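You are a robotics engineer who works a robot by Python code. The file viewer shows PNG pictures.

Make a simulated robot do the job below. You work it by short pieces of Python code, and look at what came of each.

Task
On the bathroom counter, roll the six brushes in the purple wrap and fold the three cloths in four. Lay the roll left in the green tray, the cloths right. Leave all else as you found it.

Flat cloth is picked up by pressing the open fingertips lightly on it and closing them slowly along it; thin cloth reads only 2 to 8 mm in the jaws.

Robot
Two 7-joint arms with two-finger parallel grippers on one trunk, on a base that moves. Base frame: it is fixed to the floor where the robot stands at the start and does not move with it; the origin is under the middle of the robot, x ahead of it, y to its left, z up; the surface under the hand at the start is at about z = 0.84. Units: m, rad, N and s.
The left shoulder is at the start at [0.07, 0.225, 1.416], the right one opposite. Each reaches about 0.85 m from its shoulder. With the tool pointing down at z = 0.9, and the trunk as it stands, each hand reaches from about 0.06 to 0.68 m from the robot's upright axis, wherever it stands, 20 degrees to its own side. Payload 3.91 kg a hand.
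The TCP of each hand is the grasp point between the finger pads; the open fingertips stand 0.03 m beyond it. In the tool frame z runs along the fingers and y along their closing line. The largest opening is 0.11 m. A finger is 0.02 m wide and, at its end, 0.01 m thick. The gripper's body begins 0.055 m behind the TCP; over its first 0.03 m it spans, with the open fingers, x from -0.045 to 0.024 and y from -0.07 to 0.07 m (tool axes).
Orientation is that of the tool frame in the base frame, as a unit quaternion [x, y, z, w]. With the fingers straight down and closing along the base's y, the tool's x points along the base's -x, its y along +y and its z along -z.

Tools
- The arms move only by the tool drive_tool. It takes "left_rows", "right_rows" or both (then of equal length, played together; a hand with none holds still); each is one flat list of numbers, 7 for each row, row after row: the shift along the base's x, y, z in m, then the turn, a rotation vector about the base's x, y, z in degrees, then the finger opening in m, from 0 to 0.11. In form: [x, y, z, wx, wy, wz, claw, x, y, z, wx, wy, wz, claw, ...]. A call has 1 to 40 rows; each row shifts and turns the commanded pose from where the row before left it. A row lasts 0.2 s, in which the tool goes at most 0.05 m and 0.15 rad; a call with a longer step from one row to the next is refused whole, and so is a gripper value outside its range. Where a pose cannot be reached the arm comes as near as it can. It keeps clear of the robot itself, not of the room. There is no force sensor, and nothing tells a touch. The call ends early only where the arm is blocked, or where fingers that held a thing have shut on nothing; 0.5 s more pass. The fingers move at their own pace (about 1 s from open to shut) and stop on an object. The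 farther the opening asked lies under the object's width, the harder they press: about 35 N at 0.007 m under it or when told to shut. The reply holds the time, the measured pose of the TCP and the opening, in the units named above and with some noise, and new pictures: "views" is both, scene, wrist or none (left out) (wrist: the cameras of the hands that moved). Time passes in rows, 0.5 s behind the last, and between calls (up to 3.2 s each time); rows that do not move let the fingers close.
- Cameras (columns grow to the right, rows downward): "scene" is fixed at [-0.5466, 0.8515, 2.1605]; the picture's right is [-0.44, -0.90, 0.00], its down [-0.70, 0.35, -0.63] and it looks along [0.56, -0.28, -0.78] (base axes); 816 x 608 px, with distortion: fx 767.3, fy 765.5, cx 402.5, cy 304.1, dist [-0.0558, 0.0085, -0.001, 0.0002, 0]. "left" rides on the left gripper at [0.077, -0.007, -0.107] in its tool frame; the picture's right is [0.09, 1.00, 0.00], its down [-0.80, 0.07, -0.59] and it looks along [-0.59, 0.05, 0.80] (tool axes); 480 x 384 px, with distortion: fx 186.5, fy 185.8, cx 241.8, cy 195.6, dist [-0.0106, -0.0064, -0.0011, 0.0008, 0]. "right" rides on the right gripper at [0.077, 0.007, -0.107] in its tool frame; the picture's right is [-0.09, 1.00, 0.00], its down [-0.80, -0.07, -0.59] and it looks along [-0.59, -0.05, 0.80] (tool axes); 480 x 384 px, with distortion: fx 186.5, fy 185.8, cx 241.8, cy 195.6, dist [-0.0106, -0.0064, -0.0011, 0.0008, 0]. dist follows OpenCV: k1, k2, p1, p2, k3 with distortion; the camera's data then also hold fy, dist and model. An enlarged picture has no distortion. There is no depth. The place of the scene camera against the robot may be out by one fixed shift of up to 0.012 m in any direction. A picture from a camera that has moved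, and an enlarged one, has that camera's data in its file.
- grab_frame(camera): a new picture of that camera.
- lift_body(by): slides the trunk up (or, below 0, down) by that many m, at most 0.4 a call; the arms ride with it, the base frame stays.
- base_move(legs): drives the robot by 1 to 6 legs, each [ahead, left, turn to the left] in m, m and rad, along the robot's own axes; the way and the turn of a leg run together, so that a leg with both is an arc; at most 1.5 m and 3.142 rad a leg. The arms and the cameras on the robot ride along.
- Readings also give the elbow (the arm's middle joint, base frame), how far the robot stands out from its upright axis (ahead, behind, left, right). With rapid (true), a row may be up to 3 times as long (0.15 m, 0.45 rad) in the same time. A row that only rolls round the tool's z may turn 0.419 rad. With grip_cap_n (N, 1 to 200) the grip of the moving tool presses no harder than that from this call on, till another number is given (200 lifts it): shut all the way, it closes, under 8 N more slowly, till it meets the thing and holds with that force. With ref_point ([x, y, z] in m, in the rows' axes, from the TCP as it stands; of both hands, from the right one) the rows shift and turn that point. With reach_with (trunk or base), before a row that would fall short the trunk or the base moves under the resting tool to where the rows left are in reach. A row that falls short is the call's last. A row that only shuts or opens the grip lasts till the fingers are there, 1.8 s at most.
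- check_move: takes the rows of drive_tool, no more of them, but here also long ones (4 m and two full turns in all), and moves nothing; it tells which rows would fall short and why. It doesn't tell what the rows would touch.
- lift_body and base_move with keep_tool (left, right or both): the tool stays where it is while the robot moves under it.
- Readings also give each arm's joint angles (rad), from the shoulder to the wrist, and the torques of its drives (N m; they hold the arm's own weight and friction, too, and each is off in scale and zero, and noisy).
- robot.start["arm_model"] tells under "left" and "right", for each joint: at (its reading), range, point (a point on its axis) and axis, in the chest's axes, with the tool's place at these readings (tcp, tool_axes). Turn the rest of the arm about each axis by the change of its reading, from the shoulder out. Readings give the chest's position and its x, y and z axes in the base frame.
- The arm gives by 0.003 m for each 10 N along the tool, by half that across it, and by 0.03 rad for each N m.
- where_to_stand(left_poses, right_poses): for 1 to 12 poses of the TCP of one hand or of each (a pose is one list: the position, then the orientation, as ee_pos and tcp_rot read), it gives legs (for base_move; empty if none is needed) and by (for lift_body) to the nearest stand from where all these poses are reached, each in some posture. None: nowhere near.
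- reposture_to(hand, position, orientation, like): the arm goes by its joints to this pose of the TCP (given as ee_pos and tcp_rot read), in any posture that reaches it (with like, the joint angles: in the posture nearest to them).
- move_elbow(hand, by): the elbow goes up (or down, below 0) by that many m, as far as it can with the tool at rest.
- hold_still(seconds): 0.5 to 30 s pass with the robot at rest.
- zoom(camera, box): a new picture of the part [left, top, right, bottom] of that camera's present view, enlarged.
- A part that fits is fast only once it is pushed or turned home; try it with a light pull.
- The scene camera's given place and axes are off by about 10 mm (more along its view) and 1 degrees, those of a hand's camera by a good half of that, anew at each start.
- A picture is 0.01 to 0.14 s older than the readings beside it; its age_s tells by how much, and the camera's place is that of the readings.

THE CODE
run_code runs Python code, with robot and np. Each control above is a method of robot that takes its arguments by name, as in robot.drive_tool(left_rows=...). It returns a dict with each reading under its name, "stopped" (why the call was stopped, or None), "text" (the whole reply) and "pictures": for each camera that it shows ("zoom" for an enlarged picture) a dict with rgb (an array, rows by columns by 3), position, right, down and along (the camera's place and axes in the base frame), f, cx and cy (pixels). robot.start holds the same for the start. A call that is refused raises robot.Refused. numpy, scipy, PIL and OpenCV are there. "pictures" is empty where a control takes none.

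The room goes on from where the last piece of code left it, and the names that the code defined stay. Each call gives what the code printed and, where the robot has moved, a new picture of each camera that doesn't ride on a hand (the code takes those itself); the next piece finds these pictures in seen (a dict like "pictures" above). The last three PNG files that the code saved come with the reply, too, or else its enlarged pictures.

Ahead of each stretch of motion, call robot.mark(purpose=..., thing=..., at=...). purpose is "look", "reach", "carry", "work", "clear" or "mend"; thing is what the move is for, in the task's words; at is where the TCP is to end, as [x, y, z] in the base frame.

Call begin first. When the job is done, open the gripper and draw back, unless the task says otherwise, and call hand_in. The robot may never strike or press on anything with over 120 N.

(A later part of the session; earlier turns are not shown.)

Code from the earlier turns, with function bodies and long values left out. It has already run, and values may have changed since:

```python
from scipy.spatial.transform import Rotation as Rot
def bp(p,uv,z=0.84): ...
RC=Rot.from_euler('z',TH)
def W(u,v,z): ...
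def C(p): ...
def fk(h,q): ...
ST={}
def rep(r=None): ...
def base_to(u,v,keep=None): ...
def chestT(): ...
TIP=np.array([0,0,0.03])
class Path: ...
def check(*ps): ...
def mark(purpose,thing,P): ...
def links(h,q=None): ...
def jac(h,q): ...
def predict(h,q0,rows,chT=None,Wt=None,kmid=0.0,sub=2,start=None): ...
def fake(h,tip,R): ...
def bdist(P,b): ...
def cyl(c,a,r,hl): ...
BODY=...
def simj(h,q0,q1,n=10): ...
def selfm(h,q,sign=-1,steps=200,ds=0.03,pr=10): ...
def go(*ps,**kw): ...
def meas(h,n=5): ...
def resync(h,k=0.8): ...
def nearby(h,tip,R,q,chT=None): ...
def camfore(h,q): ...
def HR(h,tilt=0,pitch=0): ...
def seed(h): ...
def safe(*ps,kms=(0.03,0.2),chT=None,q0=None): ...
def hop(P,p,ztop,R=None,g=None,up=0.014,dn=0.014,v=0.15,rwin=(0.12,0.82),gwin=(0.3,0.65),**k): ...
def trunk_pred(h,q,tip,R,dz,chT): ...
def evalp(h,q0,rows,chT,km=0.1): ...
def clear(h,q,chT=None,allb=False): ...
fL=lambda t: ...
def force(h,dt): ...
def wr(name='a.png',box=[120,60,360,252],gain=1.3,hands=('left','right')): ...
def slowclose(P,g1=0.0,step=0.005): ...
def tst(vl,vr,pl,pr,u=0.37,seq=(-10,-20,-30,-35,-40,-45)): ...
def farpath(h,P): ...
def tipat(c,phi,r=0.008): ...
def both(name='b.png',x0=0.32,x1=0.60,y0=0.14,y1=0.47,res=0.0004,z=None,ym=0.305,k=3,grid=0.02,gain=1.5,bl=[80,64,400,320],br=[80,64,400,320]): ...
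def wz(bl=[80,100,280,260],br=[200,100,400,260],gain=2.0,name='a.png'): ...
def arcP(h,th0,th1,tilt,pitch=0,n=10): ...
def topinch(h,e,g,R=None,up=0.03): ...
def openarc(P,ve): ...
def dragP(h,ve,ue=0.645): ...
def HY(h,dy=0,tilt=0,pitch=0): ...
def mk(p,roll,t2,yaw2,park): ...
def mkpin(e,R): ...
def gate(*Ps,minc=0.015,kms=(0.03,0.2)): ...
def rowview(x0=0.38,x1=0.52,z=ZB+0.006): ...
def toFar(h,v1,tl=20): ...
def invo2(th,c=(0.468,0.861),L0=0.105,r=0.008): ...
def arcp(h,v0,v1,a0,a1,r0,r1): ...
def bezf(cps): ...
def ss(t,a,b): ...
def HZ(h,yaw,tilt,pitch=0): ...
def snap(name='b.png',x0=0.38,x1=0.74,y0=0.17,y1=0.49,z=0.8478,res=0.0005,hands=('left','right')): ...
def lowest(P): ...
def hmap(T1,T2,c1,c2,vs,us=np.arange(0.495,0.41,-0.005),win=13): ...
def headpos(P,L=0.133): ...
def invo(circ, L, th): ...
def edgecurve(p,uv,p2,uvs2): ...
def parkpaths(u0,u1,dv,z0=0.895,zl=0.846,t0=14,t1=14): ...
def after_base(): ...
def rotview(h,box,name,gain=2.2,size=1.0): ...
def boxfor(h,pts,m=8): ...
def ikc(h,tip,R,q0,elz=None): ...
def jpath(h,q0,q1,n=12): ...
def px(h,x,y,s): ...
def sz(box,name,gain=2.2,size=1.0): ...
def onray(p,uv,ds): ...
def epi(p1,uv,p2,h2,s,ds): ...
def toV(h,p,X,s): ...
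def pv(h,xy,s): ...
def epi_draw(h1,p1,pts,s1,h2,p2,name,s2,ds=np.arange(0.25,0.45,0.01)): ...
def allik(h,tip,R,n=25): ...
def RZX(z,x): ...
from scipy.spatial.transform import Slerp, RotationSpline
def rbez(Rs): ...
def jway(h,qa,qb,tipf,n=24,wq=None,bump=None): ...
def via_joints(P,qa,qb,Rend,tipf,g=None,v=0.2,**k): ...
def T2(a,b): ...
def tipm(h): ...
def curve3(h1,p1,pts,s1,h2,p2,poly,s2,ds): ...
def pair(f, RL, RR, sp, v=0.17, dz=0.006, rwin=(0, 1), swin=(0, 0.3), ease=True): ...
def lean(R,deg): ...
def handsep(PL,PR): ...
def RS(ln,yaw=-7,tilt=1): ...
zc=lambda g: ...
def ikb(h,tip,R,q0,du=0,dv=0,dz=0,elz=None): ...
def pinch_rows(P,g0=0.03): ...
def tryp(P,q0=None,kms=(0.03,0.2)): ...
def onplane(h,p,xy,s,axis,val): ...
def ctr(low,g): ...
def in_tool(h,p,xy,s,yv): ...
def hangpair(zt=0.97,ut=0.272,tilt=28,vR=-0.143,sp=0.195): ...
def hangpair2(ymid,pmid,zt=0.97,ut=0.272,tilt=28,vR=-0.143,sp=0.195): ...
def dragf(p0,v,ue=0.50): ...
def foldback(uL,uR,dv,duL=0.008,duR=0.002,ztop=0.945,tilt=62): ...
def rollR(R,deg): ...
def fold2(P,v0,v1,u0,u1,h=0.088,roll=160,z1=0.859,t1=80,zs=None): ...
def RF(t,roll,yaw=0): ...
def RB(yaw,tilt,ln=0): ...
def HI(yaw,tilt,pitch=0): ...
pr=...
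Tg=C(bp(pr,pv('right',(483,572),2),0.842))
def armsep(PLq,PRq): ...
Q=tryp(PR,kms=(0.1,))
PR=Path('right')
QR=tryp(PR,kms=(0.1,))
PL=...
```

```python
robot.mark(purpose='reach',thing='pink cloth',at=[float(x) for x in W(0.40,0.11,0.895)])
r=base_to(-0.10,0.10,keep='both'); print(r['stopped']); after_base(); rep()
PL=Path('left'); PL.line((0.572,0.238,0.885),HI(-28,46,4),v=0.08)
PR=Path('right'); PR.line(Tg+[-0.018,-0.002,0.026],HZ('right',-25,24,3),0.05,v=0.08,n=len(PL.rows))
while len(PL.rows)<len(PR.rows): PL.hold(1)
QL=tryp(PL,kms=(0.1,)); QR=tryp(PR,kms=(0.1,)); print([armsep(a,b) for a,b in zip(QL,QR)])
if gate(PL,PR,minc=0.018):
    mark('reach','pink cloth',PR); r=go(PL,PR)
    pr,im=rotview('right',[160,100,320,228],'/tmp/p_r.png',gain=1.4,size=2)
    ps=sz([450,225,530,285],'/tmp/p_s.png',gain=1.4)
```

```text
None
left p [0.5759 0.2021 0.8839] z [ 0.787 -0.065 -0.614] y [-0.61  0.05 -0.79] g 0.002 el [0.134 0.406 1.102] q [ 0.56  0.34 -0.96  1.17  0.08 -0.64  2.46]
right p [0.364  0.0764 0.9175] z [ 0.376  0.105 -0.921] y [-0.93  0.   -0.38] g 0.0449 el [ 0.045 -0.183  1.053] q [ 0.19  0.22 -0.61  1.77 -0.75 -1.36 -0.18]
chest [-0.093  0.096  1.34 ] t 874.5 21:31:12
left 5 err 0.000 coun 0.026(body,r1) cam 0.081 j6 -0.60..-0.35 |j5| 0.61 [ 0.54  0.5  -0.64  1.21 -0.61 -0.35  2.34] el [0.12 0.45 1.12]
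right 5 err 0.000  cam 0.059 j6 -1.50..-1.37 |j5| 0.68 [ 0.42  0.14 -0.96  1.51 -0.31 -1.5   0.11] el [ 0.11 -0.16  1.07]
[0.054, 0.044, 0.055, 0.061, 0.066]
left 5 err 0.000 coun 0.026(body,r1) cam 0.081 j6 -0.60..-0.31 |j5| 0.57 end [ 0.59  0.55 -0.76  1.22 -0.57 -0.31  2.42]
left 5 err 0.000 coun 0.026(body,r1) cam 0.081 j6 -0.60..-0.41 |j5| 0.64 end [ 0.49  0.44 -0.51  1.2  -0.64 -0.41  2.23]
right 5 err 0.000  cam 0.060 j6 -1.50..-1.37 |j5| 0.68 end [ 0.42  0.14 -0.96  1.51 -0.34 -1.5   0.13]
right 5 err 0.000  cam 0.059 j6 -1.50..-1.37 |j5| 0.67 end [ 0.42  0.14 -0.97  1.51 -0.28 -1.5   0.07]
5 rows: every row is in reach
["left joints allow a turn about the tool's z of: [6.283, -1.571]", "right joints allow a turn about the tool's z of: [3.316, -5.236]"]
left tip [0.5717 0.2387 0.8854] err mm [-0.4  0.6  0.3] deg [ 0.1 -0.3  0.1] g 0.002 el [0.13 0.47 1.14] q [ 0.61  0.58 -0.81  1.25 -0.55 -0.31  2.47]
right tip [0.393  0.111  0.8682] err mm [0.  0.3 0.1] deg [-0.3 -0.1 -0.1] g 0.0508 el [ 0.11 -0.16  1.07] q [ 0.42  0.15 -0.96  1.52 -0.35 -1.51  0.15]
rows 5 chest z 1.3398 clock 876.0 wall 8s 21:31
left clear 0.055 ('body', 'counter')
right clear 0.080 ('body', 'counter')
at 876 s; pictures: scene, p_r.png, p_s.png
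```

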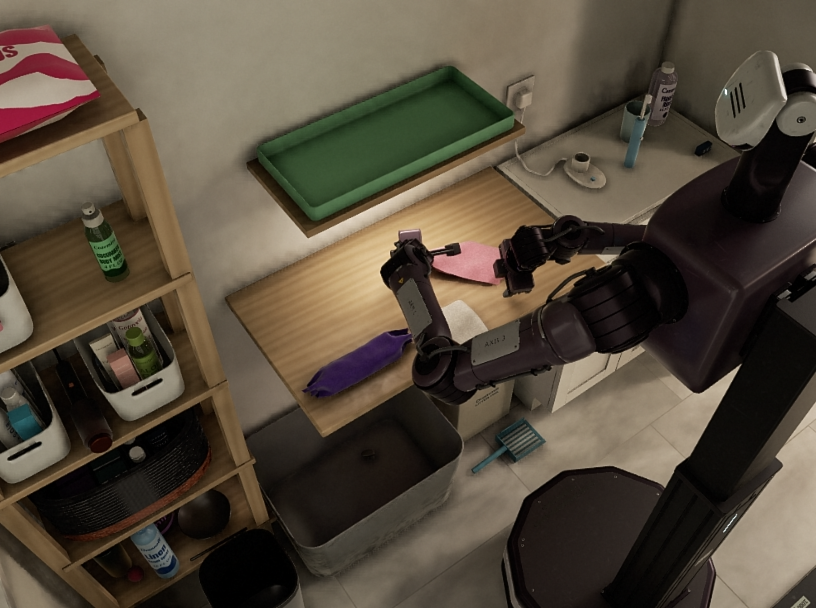

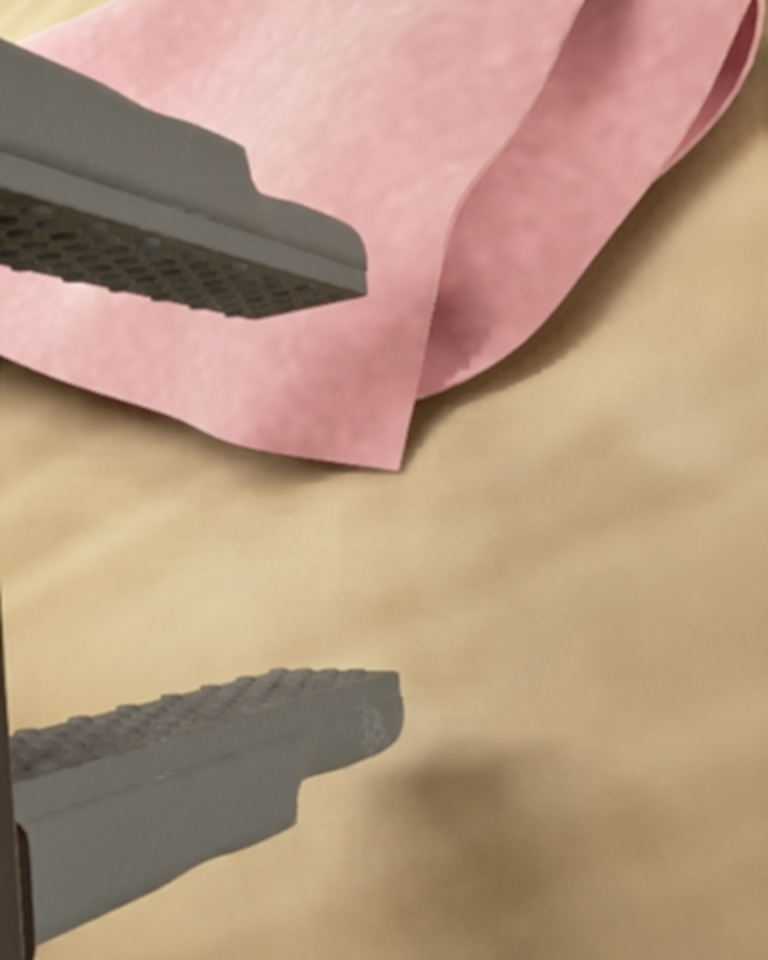

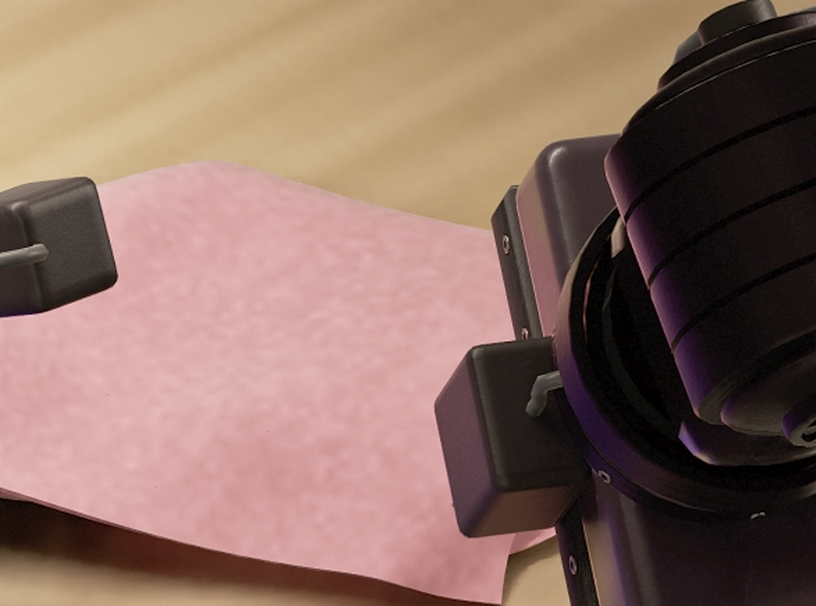

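```python
Tg,e=T2(('scene',ps,(501,604),1),('right',pr,(400,470),2)); print(Tg,e)
print('under',T2(('scene',ps,(510,553),1),('right',pr,(417,400),2)))
def edge_tri(ptsR,ptsS):
    out=[]
    for a in ptsR:
        best=None
        for i in range(len(ptsS)-1):
            for t in np.linspace(0,1,21):
                b=np.array(ptsS[i])*(1-t)+np.array(ptsS[i+1])*t
                X,e=T2(('scene',ps,tuple(b),1),('right',pr,a,2))
                if best is None or e<best[1]: best=(X,e)
        out.append((np.round(best[0],4).tolist(),float(best[1])))
    return out
print(edge_tri([(300,460),(180,421),(0,357)],[(501,604),(430,594),(370,578),(240,556),(120,526),(0,490)]))
for xy in [(430,320),(455,215),(520,347)]: print(xy,[np.round(C(bp(pr,pv('right',xy,2),z)),3).tolist() for z in (0.845,0.855,0.865)])
```

```text
[0.40882982 0.10850145 0.8407204 ] 3.9
under (array([0.41612469, 0.1002756 , 0.84571217]), np.float64(3.6))
[([0.4198, 0.1241, 0.8444], 0.2), ([0.4406, 0.1449, 0.8479], 0.2), ([0.4781, 0.1818, 0.8575], 0.4)]
(430, 320) [[0.432, 0.094, 0.845], [0.423, 0.091, 0.855], [0.414, 0.089, 0.865]]
(455, 215) [[0.45, 0.083, 0.845], [0.44, 0.081, 0.855], [0.429, 0.079, 0.865]]
(520, 347) [[0.417, 0.082, 0.845], [0.409, 0.08, 0.855], [0.401, 0.079, 0.865]]
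at 876 s; pictures: none, as the robot has not moved
```

```python
tg=np.array([0.4208,0.1133,0.8455]); Rp=HZ('right',-38,15,0)
PR=Path('right'); PR.curve(bezf([PR.p.copy(),tg+[-0.003,0.002,0.026],tg+[0,0,0.015],tg]),Rp,0.03,v=0.07,rwin=(0,0.7),gwin=(0,0.5))
QR=tryp(PR,kms=(0.1,)); print([armsep(ST['left_joint angles'],b) for b in QR],lowest(PR))
if gate(PR,minc=0.018):
    mark('reach','pink cloth',PR); r=go(PR,grip_cap_n=200)
    PR=Path('right')
    for g in (0.023,0.017,0.012): PR._add(tg+[0,0,-(0.03-g)/2*np.sin(np.radians(15))],Rp,g)
    r=go(PR)
    pr,im=rotview('right',[185,115,295,203],'/tmp/p_r.png',gain=1.6,size=2)
```

```text
right 5 err 0.000  cam 0.056 j6 -1.56..-1.51 |j5| 0.35 [ 0.46 -0.06 -0.76  1.21 -0.26 -1.54  0.09] el [ 0.12 -0.1   1.08]
[0.058, 0.05, 0.036, 0.031, 0.032] [16, 19, 15, 5, -1]
right 5 err 0.000  cam 0.056 j6 -1.56..-1.51 |j5| 0.35 end [ 0.46 -0.06 -0.76  1.21 -0.29 -1.54  0.11]
right 5 err 0.000  cam 0.056 j6 -1.57..-1.51 |j5| 0.33 end [ 0.45 -0.06 -0.76  1.21 -0.23 -1.54  0.06]
5 rows: every row is in reach
["right joints allow a turn about the tool's z of: [1.92, -5.236]"]
right tip [0.4203 0.1139 0.8467] err mm [-0.5  0.7  1.2] deg [-0.1  0.  -0.1] g 0.0297 el [ 0.12 -0.1   1.08] q [ 0.45 -0.05 -0.75  1.23 -0.31 -1.55  0.13]
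rows 5 chest z 1.3398 clock 877.3 wall 5s 21:32
right clear 0.073 ('body', 'counter')
["right joints allow a turn about the tool's z of: [1.92, -5.236]"]
right tip [0.4207 0.1141 0.8442] err mm [-0.1  0.8  1.1] deg [ 0.1  0.1 -0. ] g 0.011 el [ 0.12 -0.1   1.08] q [ 0.45 -0.05 -0.75  1.23 -0.31 -1.54  0.13]
rows 3 chest z 1.3398 clock 878.6 wall 5s 21:32
right clear 0.071 ('body', 'counter')
at 879 s; pictures: scene, p_r.png
```

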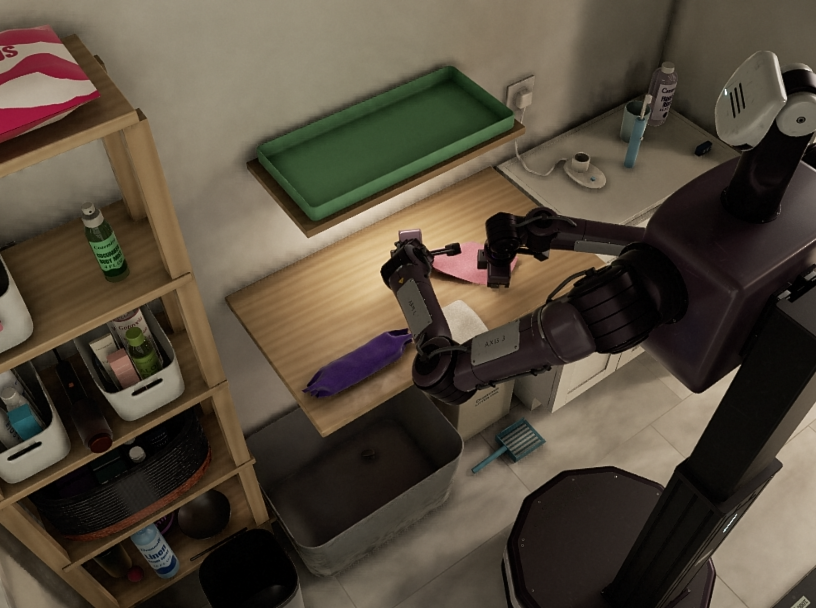

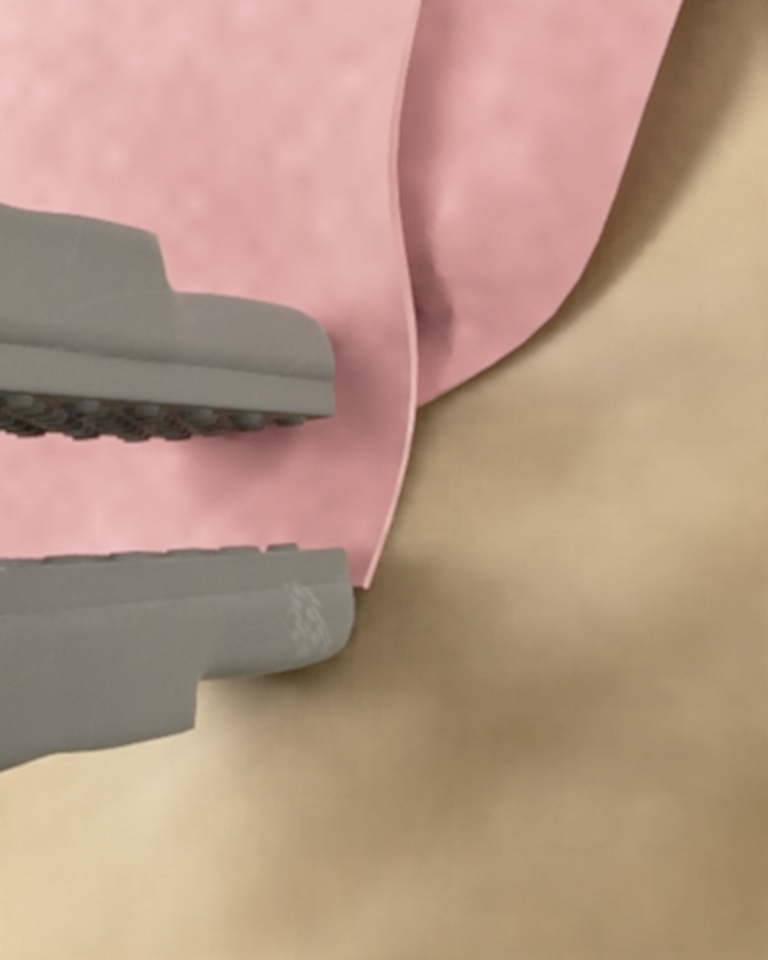

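```python
n_=np.array([0.788,-0.616,0]); Rp=HZ('right',-38,3.5,0); c0=np.array([0.4208,0.1133,0.0])-0.003*n_
PR=Path('right'); p0=PR.p.copy()
PR._add(p0+[0,0,0.008],HZ('right',-38,11,0),0.011); PR._add(c0+[0,0,0.856],HZ('right',-38,6,0),0.021); PR._add(c0+[0,0,0.854],Rp,0.021); PR.hold(1)
PR._add(c0+[0,0,0.845],Rp,0.021); PR._add(c0+[0,0,0.8398],Rp,0.021)
QR=tryp(PR,kms=(0.1,)); print([armsep(ST['left_joint angles'],b) for b in QR],lowest(PR))
if gate(PR,minc=0.018):
    mark('mend','pink cloth',PR); r=go(PR,grip_cap_n=200)
    pr0,im=rotview('right',[185,115,295,203],'/tmp/p_r0.png',gain=1.6,size=1.3)
    PR=pinch_rows(Path('right'),0.021); r=go(PR,grip_cap_n=20)
    pr,im=rotview('right',[185,115,295,203],'/tmp/p_r.png',gain=1.6,size=2)
```

```text
right 6 err 0.000 shel 0.056(j6,r3) cam 0.053 j6 -1.60..-1.55 |j5| 0.37 [ 0.42 -0.16 -0.49  1.13 -0.33 -1.55 -0.06] el [ 0.11 -0.07  1.08]
[0.032, 0.03, 0.03, 0.03, 0.031, 0.032] [9, 14, 13, 13, 4, -1]
right 6 err 0.000 shel 0.056(j6,r3) cam 0.053 j6 -1.60..-1.55 |j5| 0.39 end [ 0.42 -0.16 -0.49  1.13 -0.37 -1.55 -0.03]
right 6 err 0.000 shel 0.056(j6,r3) cam 0.054 j6 -1.60..-1.56 |j5| 0.34 end [ 0.42 -0.16 -0.5   1.14 -0.29 -1.56 -0.09]
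6 rows: every row is in reach
["right joints allow a turn about the tool's z of: [0.349, -5.061]"]
right tip [0.4192 0.1156 0.8427] err mm [0.7 0.5 2.9] deg [-0.1 -0.1  0.1] g 0.0211 el [ 0.12 -0.08  1.08] q [ 0.47 -0.15 -0.45  1.09 -0.74 -1.54  0.3 ]
rows 6 chest z 1.3399 clock 880.6 wall 6s 21:32
right clear 0.064 ('j6', 'shelf')
["right joints allow a turn about the tool's z of: [0.349, -5.061]"]
right tip [0.4195 0.1164 0.8426] err mm [1.  1.2 2.8] deg [ 0.1 -0.2 -0. ] g 0.0 el [ 0.12 -0.08  1.08] q [ 0.47 -0.15 -0.45  1.09 -0.73 -1.54  0.3 ]
rows 3 chest z 1.3398 clock 882.7 wall 8s 21:33
right clear 0.063 ('j6', 'shelf')
at 883 s; pictures: scene, p_r0.png, p_r.png
```

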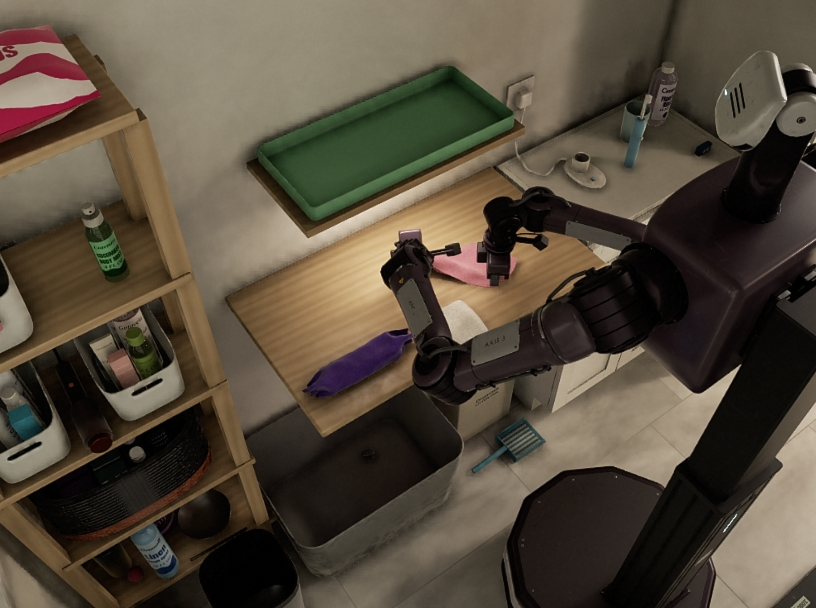

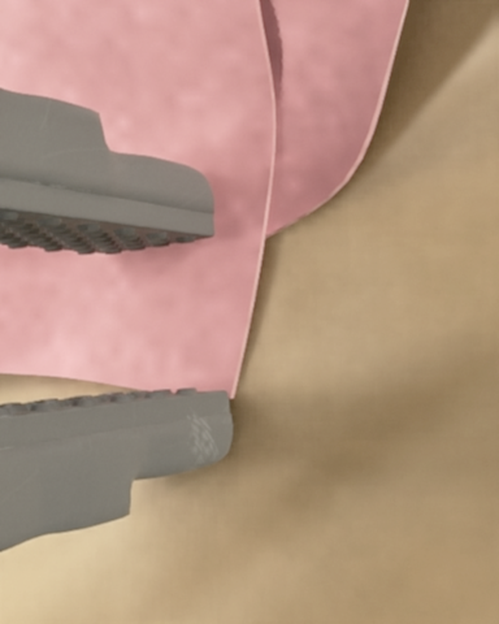

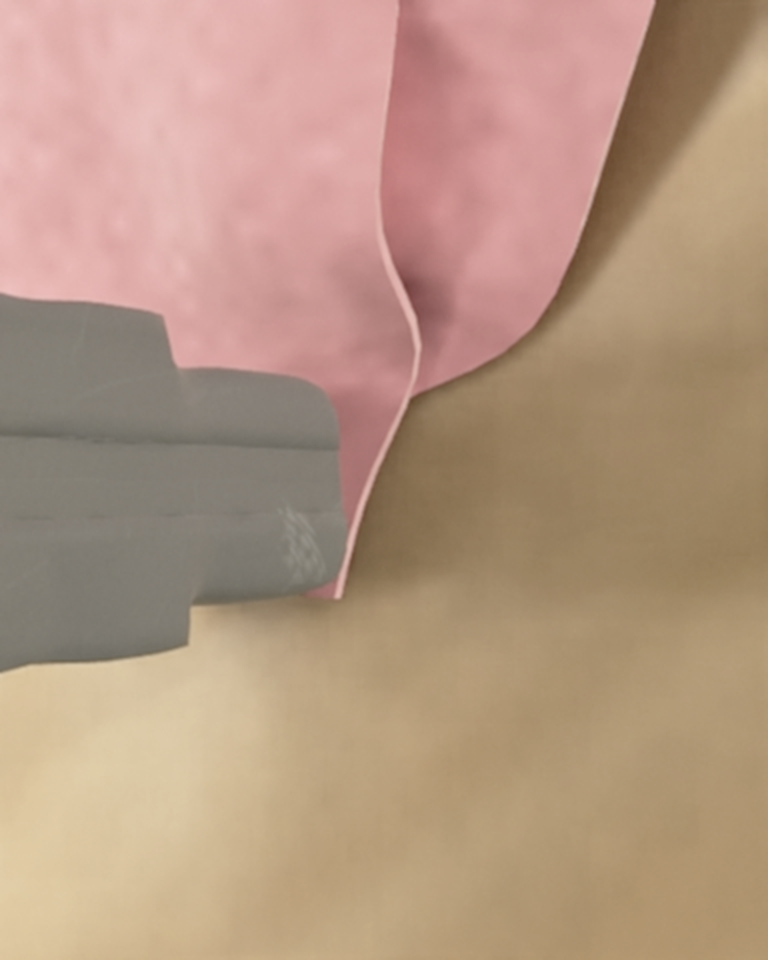

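```python
c0=np.array([0.4195,0.1164,0.0])-0.005*n_; Rp=HZ('right',-38,4.5,0)
PR=Path('right'); p0=PR.p.copy()
PR._add(p0+[0,0,0.01],Rp,0.0); PR._add(c0+[0,0,0.853],Rp,0.025); PR.hold(1)
mark('mend','pink cloth',PR); r=go(PR,grip_cap_n=200)
pr,im=rotview('right',[185,115,295,203],'/tmp/p_r.png',gain=1.6,size=2)
```

```text
["right joints allow a turn about the tool's z of: [0.0, -5.236]"]
right tip [0.4158 0.1198 0.8527] err mm [ 0.2  0.2 -0.3] deg [ 0.1  0.  -0.1] g 0.0251 el [ 0.12 -0.07  1.08] q [ 0.45 -0.16 -0.46  1.14 -0.74 -1.58  0.31]
rows 3 chest z 1.3397 clock 883.9 wall 4s 21:33
right clear 0.062 ('j6', 'shelf')
at 884 s; pictures: scene, p_r.png
```

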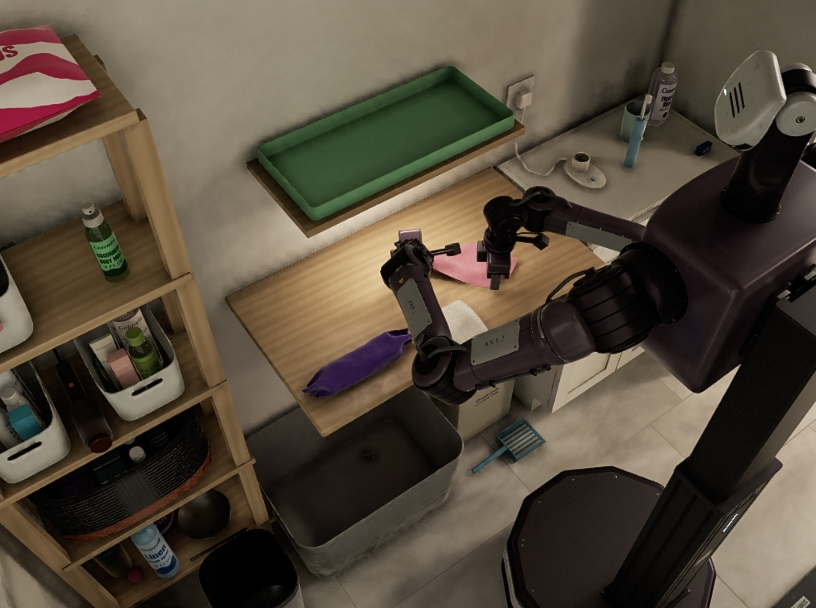

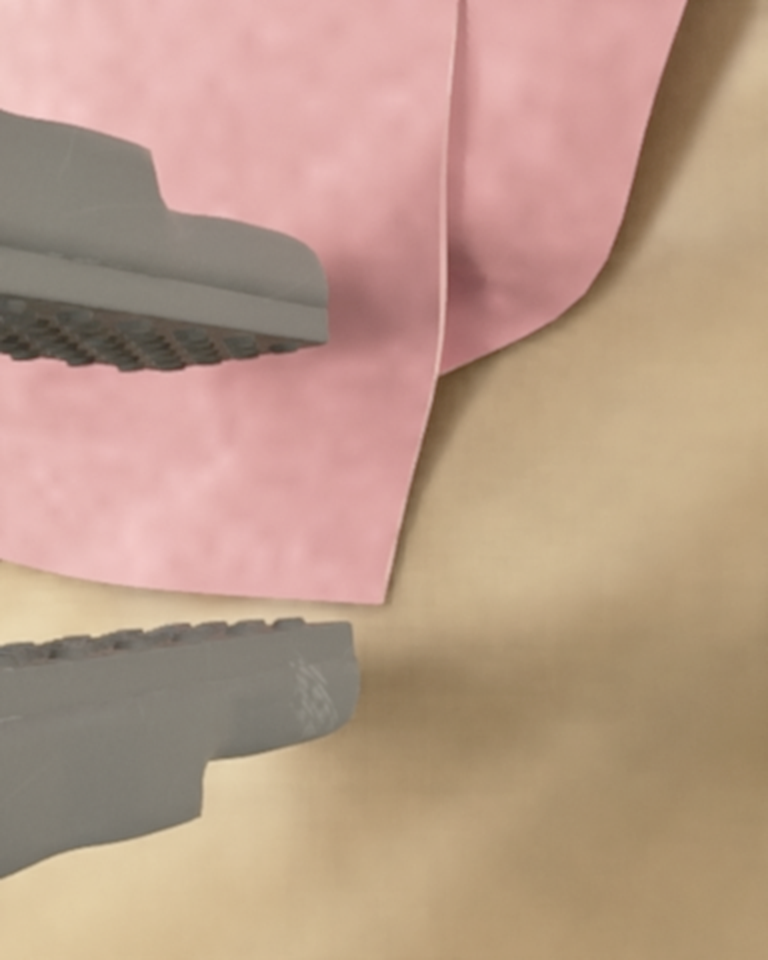

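```python
Tg=C(bp(pr,pv('right',(385,604),2),0.8412)); E=C(bp(pr,pv('right',(120,587),2),0.842)); U=C(bp(pr,pv('right',(438,376),2),0.843))
w_=np.array([0.616,0.788,0]); print(Tg,E,U,'edge n',(E-Tg)@n_,'w',(E-Tg)@w_,'under n',(U-Tg)@n_)
g0=0.025; c0=Tg+w_*0.0115+n_*(g0/2-0.0045); c0[2]=0; print(c0)
PR=Path('right'); PR._add(c0+[0,0,0.849],Rp,g0); PR._add(c0+[0,0,0.843],Rp,g0); PR._add(c0+[0,0,0.8396],Rp,g0)
r=go(PR,grip_cap_n=200)
pr0,im=rotview('right',[185,115,295,203],'/tmp/p_r0.png',gain=1.6,size=1.3)
PR=Path('right'); PR.hold(1,0.018); PR.hold(1,0.012); PR.hold(1,0.007); PR.grip(0.0,1); r=go(PR,grip_cap_n=20)
pr,im=rotview('right',[185,115,295,203],'/tmp/p_r.png',gain=1.6,size=2)
```

```text
[0.40227608 0.12045503 0.8412    ] [0.42454713 0.14320751 0.842     ] [0.41472387 0.10085669 0.843     ] edge n 0.0035340563676695825 w 0.03164792420003682 under n 0.021881429468451202
[0.41566408 0.12458903 0.        ]
["right joints allow a turn about the tool's z of: [0.349, -5.236]"]
right tip [0.4162 0.1255 0.842 ] err mm [0.5 0.9 2.4] deg [ 0.1 -0.1 -0.1] g 0.0251 el [ 0.12 -0.07  1.09] q [ 0.48 -0.15 -0.5   1.09 -0.71 -1.53  0.32]
rows 3 chest z 1.3398 clock 885.0 wall 4s 21:33
right clear 0.069 ('j6', 'shelf')
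["right joints allow a turn about the tool's z of: [0.349, -5.236]"]
right tip [0.4165 0.1259 0.8424] err mm [0.7 1.5 2.8] deg [-0.3 -0.3 -0.1] g 0.0022 el [ 0.12 -0.07  1.09] q [ 0.48 -0.15 -0.5   1.09 -0.7  -1.53  0.32]
rows 4 chest z 1.3398 clock 887.1 wall 10s 21:33
right clear 0.069 ('j6', 'shelf')
at 887 s; pictures: scene, p_r0.png, p_r.png
```

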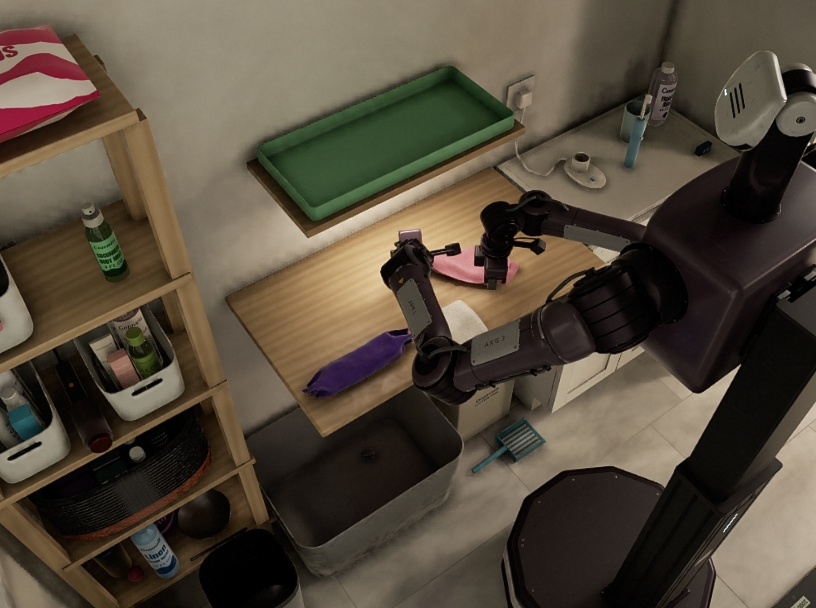

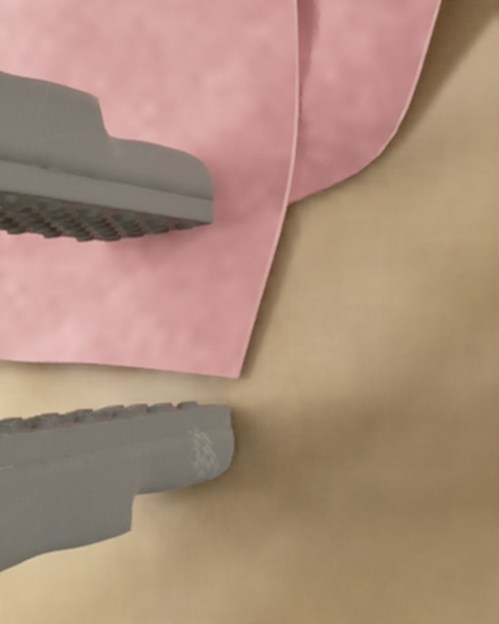

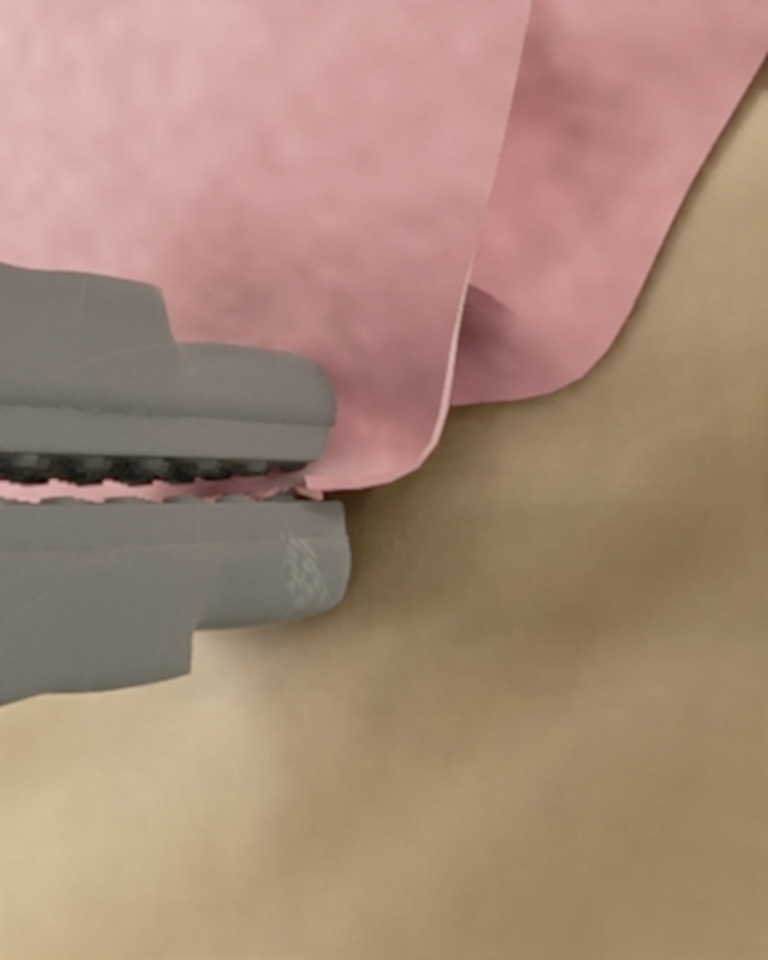

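```python
def twohand(fL,RL,fR_,RR,n,spmax,rwl=(0,1),rwr=(0,1)):
    PL=Path('left'); PR=Path('right'); sL=Slerp([0,1],Rot.concatenate([PL.R,RL])); sR=Slerp([0,1],Rot.concatenate([PR.R,RR]))
    for k in range(1,n+1):
        t=k/n; t=0.5*t+0.5*(3*t*t-2*t**3); a=fL(t); b=fR_(t); d=b-a; L=np.linalg.norm(d)
        if L>spmax: b=a+d*spmax/L
        PL._add(a,sL(float(np.clip((t-rwl[0])/(rwl[1]-rwl[0]),0,1))),0.0); PR._add(b,sR(float(np.clip((t-rwr[0])/(rwr[1]-rwr[0]),0,1))),0.0)
    return PL,PR
PL=Path('left'); PR=Path('right')
for tl in (45,52,38):
    PL,PR=twohand(bezf([Path('left').p.copy(),[0.48,0.23,0.90],[0.41,0.19,0.98],[0.37,0.13,1.07]]),HI(0,tl),bezf([Path('right').p.copy(),[0.40,0.09,0.90],[0.39,0.0,0.98],[0.37,-0.07,1.07]]),HZ('right',0,tl,0),16,0.203,rwr=(0.05,0.8))
    QL=tryp(PL,kms=(0.1,)); QR=tryp(PR,kms=(0.1,)); print([armsep(a,b) for a,b in zip(QL,QR)]); print([round(float(np.linalg.norm(a[0]-b[0])),3) for a,b in zip(PL.rows,PR.rows)])
    if gate(PL,PR,minc=0.018) and min(armsep(a,b) for a,b in zip(QL,QR))>0.015:
        mark('work','pink cloth',PR); r=go(PL,PR)
        ps=sz([440,150,620,310],'/tmp/p_s.png',gain=1.4)
        pr,im=rotview('right',[120,20,480,308],'/tmp/p_r.png',gain=1.4,size=2)
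        break
```

```text
left 16 err 0.000 coun 0.054(body,r1) cam 0.081 j6 -1.65..-0.34 |j5| 0.55 [ 0.55  0.55 -1.13  2.24  0.14 -1.65  2.62] el [0.12 0.46 1.12]
right 16 err 0.000  cam 0.054 j6 -1.61..-1.35 |j5| 0.87 [-0.1   0.3  -0.1   2.41 -0.87 -1.44 -0.4 ] el [-0.04 -0.22  1.05]
[0.025, 0.021, 0.02, 0.021, 0.023, 0.026, 0.029, 0.033, 0.037, 0.043, 0.049, 0.055, 0.055, 0.054, 0.053, 0.052]
[0.193, 0.186, 0.18, 0.175, 0.171, 0.17, 0.17, 0.173, 0.177, 0.181, 0.186, 0.19, 0.194, 0.197, 0.199, 0.2]
left 16 err 0.000 coun 0.054(body,r1) cam 0.081 j6 -1.65..-0.34 |j5| 0.54 end [ 0.46  0.5  -0.98  2.24 -0.14 -1.65  2.78]
left 16 err 0.000 coun 0.054(body,r1) cam 0.081 j6 -1.66..-0.35 |j5| 0.55 end [ 0.64  0.57 -1.25  2.23  0.38 -1.66  2.49]
right 16 err 0.000  cam 0.053 j6 -1.61..-1.34 |j5| 1.22 end [-0.05  0.19 -0.03  2.38 -1.22 -1.46 -0.19]
right 16 err 0.000  cam 0.053 j6 -1.61..-1.35 |j5| 0.67 end [-0.14  0.37 -0.16  2.42 -0.6  -1.42 -0.58]
16 rows: every row is in reach
["left joints allow a turn about the tool's z of: [2.618, -0.873]", "right joints allow a turn about the tool's z of: [4.887, -2.793]"]
left tip [0.3692 0.1303 1.0697] err mm [-0.8  0.4 -0.3] deg [ 0.1  0.  -0.3] g 0.002 el [0.11 0.46 1.11] q [ 0.49  0.52 -1.03  2.25 -0.06 -1.65  2.74]
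right tip [ 0.3693 -0.0691  1.07  ] err mm [-0.6  0.8  0.1] deg [0.2 0.2 0.1] g 0.0022 el [-0.03 -0.18  1.04] q [-0.06  0.18 -0.02  2.39 -1.22 -1.46 -0.21]
rows 16 chest z 1.3402 clock 891.6 wall 22s 21:34
left clear 0.143 ('body', 'shelf')
right clear 0.144 ('body', 'shelf')
at 892 s; pictures: scene, p_s.png, p_r.png
```

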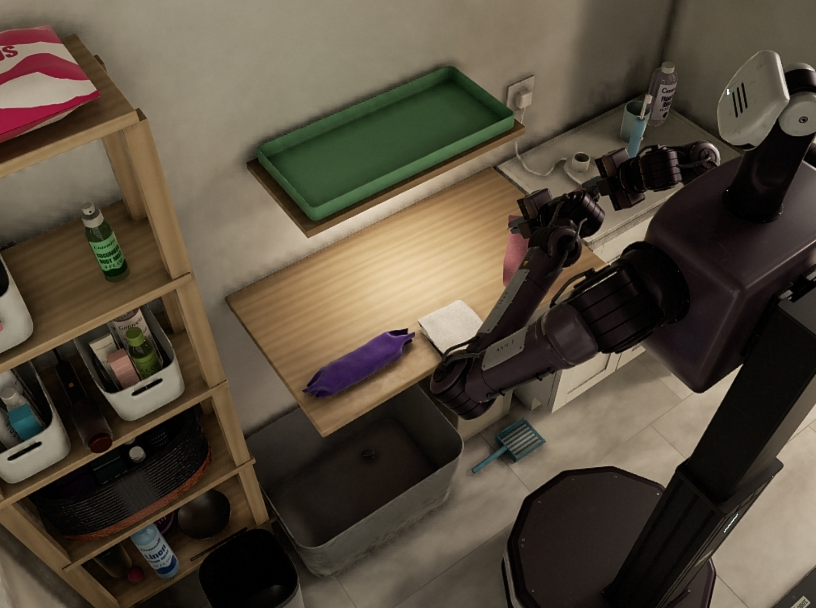

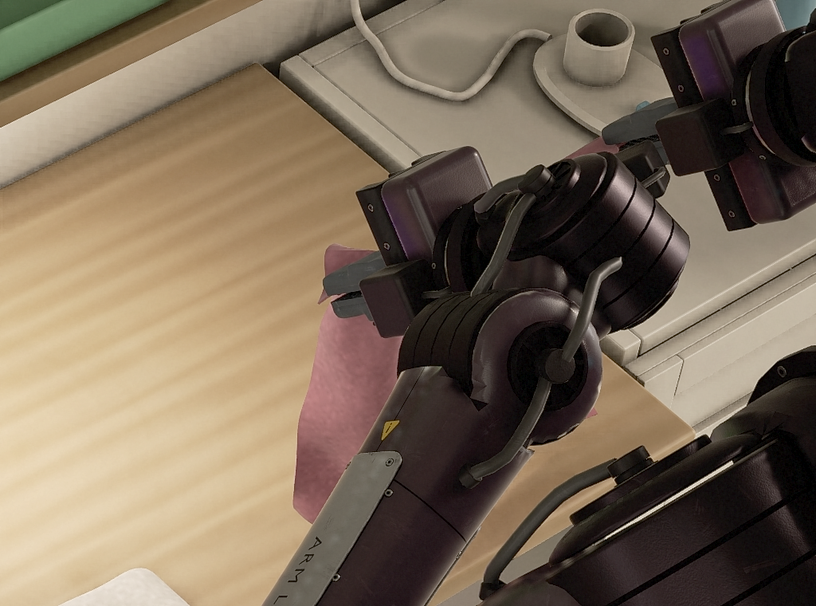

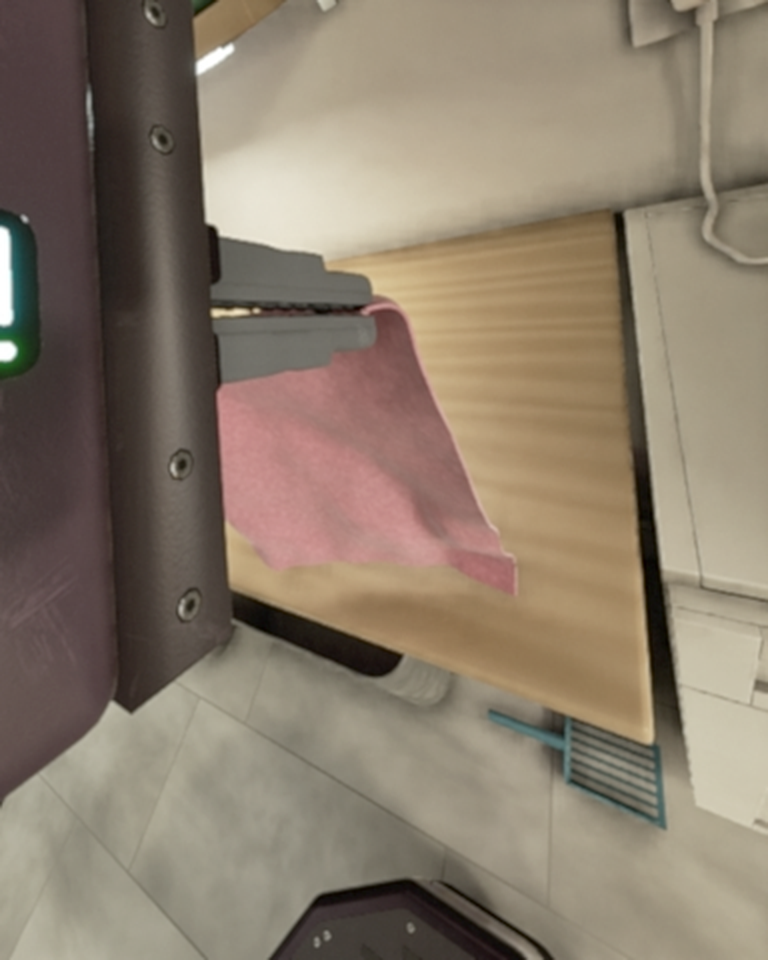

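```python
robot.mark(purpose='work',thing='pink cloth',at=[float(x) for x in RC.apply(Path('right').p-Path('right').R.apply(TIP))])
r=base_to(-0.145,-0.035,keep='both'); print(r['stopped']); after_base(); rep()
ps=sz([470,170,630,310],'/tmp/p_s.png',gain=1.4)
pr,im=rotview('right',[200,60,400,220],'/tmp/p_r.png',gain=1.4,size=2)
pl,im=rotview('left',[180,0,480,240],'/tmp/p_l.png',gain=1.4,size=2)
```

```text
None
left p [0.3493 0.1292 1.091 ] z [ 0.705 -0.001 -0.709] y [-0.71 -0.   -0.71] g 0.002 el [-0.038  0.333  1.067] q [ 0.04  0.44 -0.44  2.29 -0.02 -1.45  2.2 ]
right p [ 0.3488 -0.0706  1.0913] z [ 0.705  0.001 -0.709] y [-0.71  0.   -0.71] g 0.0022 el [ 0.037 -0.292  1.063] q [ 0.3   0.21 -0.5   2.12 -1.13 -1.63  0.09]
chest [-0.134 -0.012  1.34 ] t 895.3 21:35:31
at 896 s; pictures: scene, p_s.png, p_r.png, p_l.png
```

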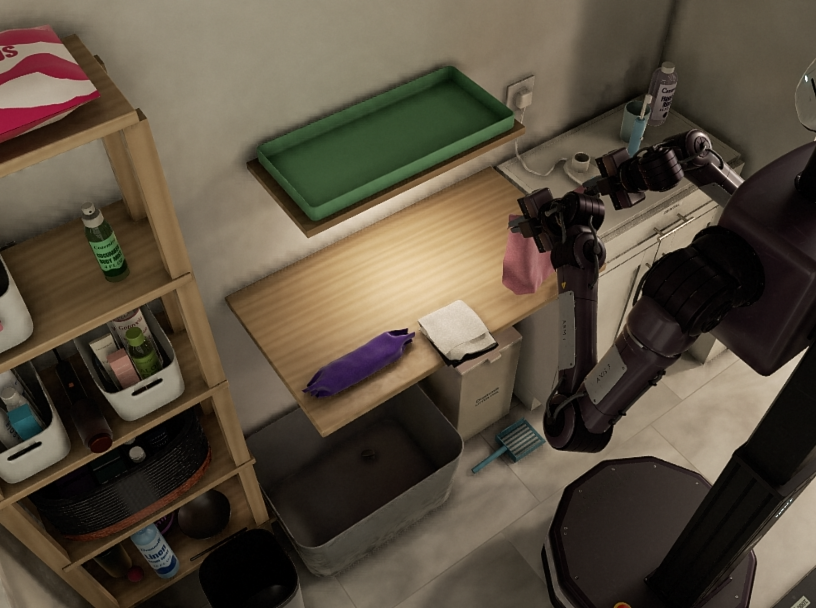

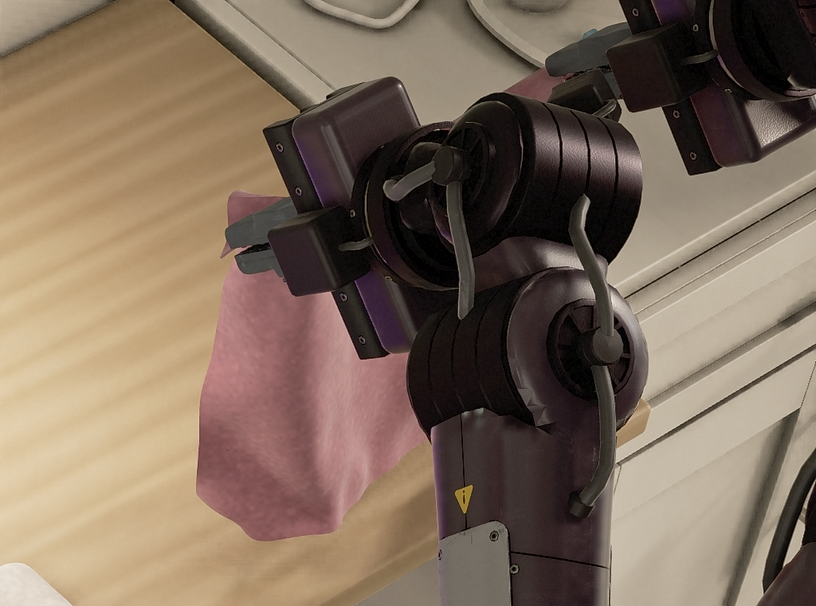

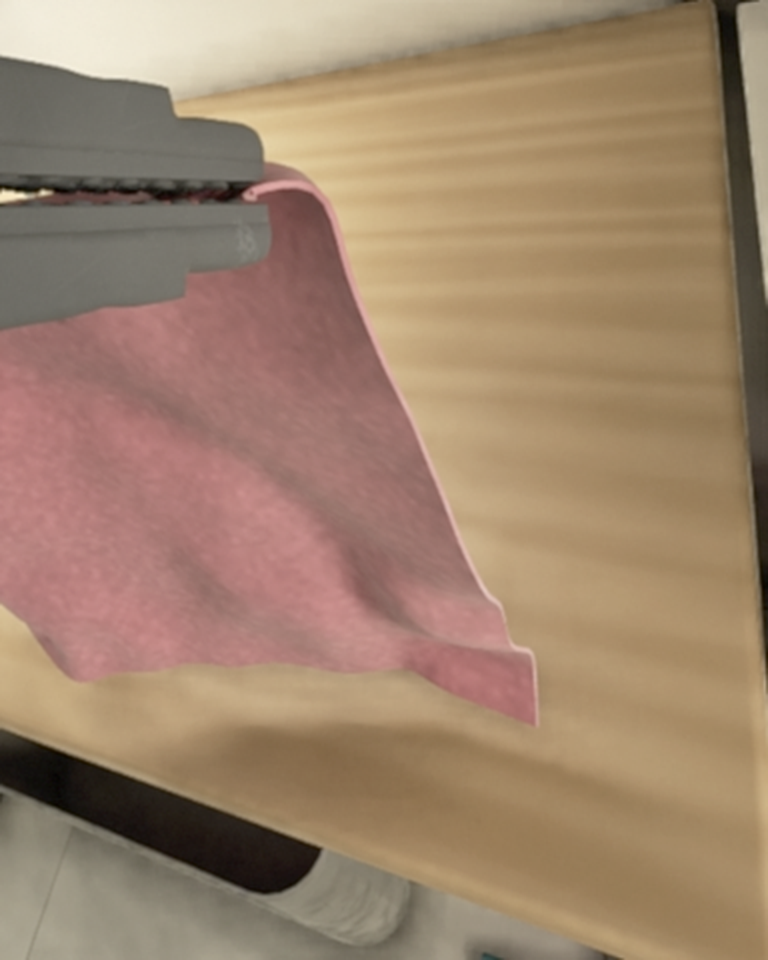

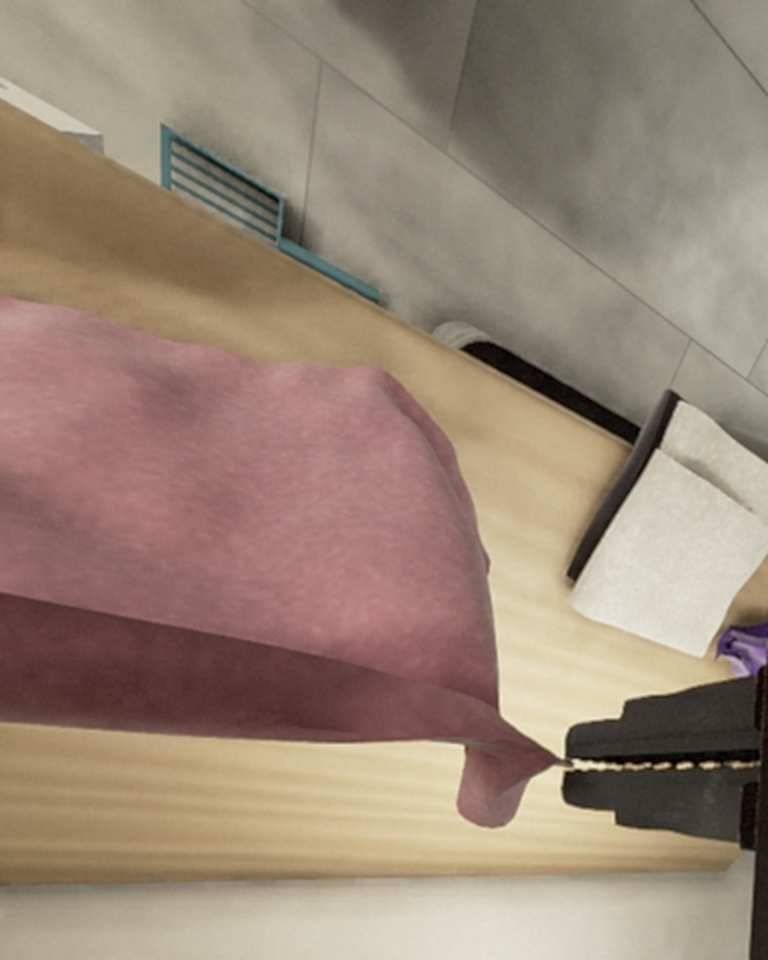

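```python
vR=-0.112; sp=0.208; done=False
for tl,zt in [(28,0.99),(32,0.98),(36,0.97)]:
    PL,PR=twohand(bezf([Path('left').p.copy(),[0.31,0.115,1.085],[0.262,vR+sp,1.06],[0.262,vR+sp,zt]]),HI(0,tl),bezf([Path('right').p.copy(),[0.31,-0.09,1.085],[0.262,vR,1.06],[0.262,vR,zt]]),HZ('right',0,tl,0),11,0.21,rwl=(0.5,1),rwr=(0.5,1))
    if gate(PL,PR,minc=0.018):
        mark('work','pink cloth',PR); r=go(PL,PR); done=True
        ps=sz([500,200,660,340],'/tmp/p_s.png',gain=1.4)
        pr,im=rotview('right',[180,60,420,252],'/tmp/p_r.png',gain=1.4,size=2)
        pl,im=rotview('left',[160,20,440,244],'/tmp/p_l.png',gain=1.4,size=2)
        break
```

```text
left 11 err 0.000  cam 0.081 j6 -1.59..-1.45 |j5| 0.15 end [-0.09  0.51 -0.64  2.35  0.15 -1.59  2.22]
left 11 err 0.000  cam 0.081 j6 -1.60..-1.45 |j5| 0.43 end [ 0.    0.58 -0.78  2.34  0.43 -1.6   2.08]
right 11 err 0.000  cam 0.047 j6 -1.68..-1.65 |j5| 1.11 end [-0.16  0.17 -0.33  2.3  -0.87 -1.66 -0.34]
right 11 err 0.000  cam 0.050 j6 -1.64..-1.62 |j5| 1.00 end [-0.1   0.4  -0.55  2.32 -0.26 -1.62 -0.64]
11 rows: every row is in reach
["left joints allow a turn about the tool's z of: [2.618, -1.222]", "right joints allow a turn about the tool's z of: [4.363, -2.793]"]
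left tip [0.2622 0.0944 0.9903] err mm [ 0.2 -1.5  0.3] deg [-0.  -0.1 -0.2] g 0.002 el [-0.08  0.35  1.07] q [-0.09  0.5  -0.64  2.35  0.08 -1.6   2.28]
right tip [ 0.2627 -0.1131  0.9902] err mm [ 0.7 -1.2  0.2] deg [ 0.2  0.  -0. ] g 0.0022 el [-0.1  -0.3   1.05] q [-0.17  0.24 -0.37  2.32 -0.69 -1.64 -0.44]
rows 11 chest z 1.3396 clock 899.6 wall 12s 21:36
left clear 0.222 ('body', 'shelf')
right clear 0.232 ('body', 'shelf')
at 900 s; pictures: scene, p_s.png, p_r.png, p_l.png
```

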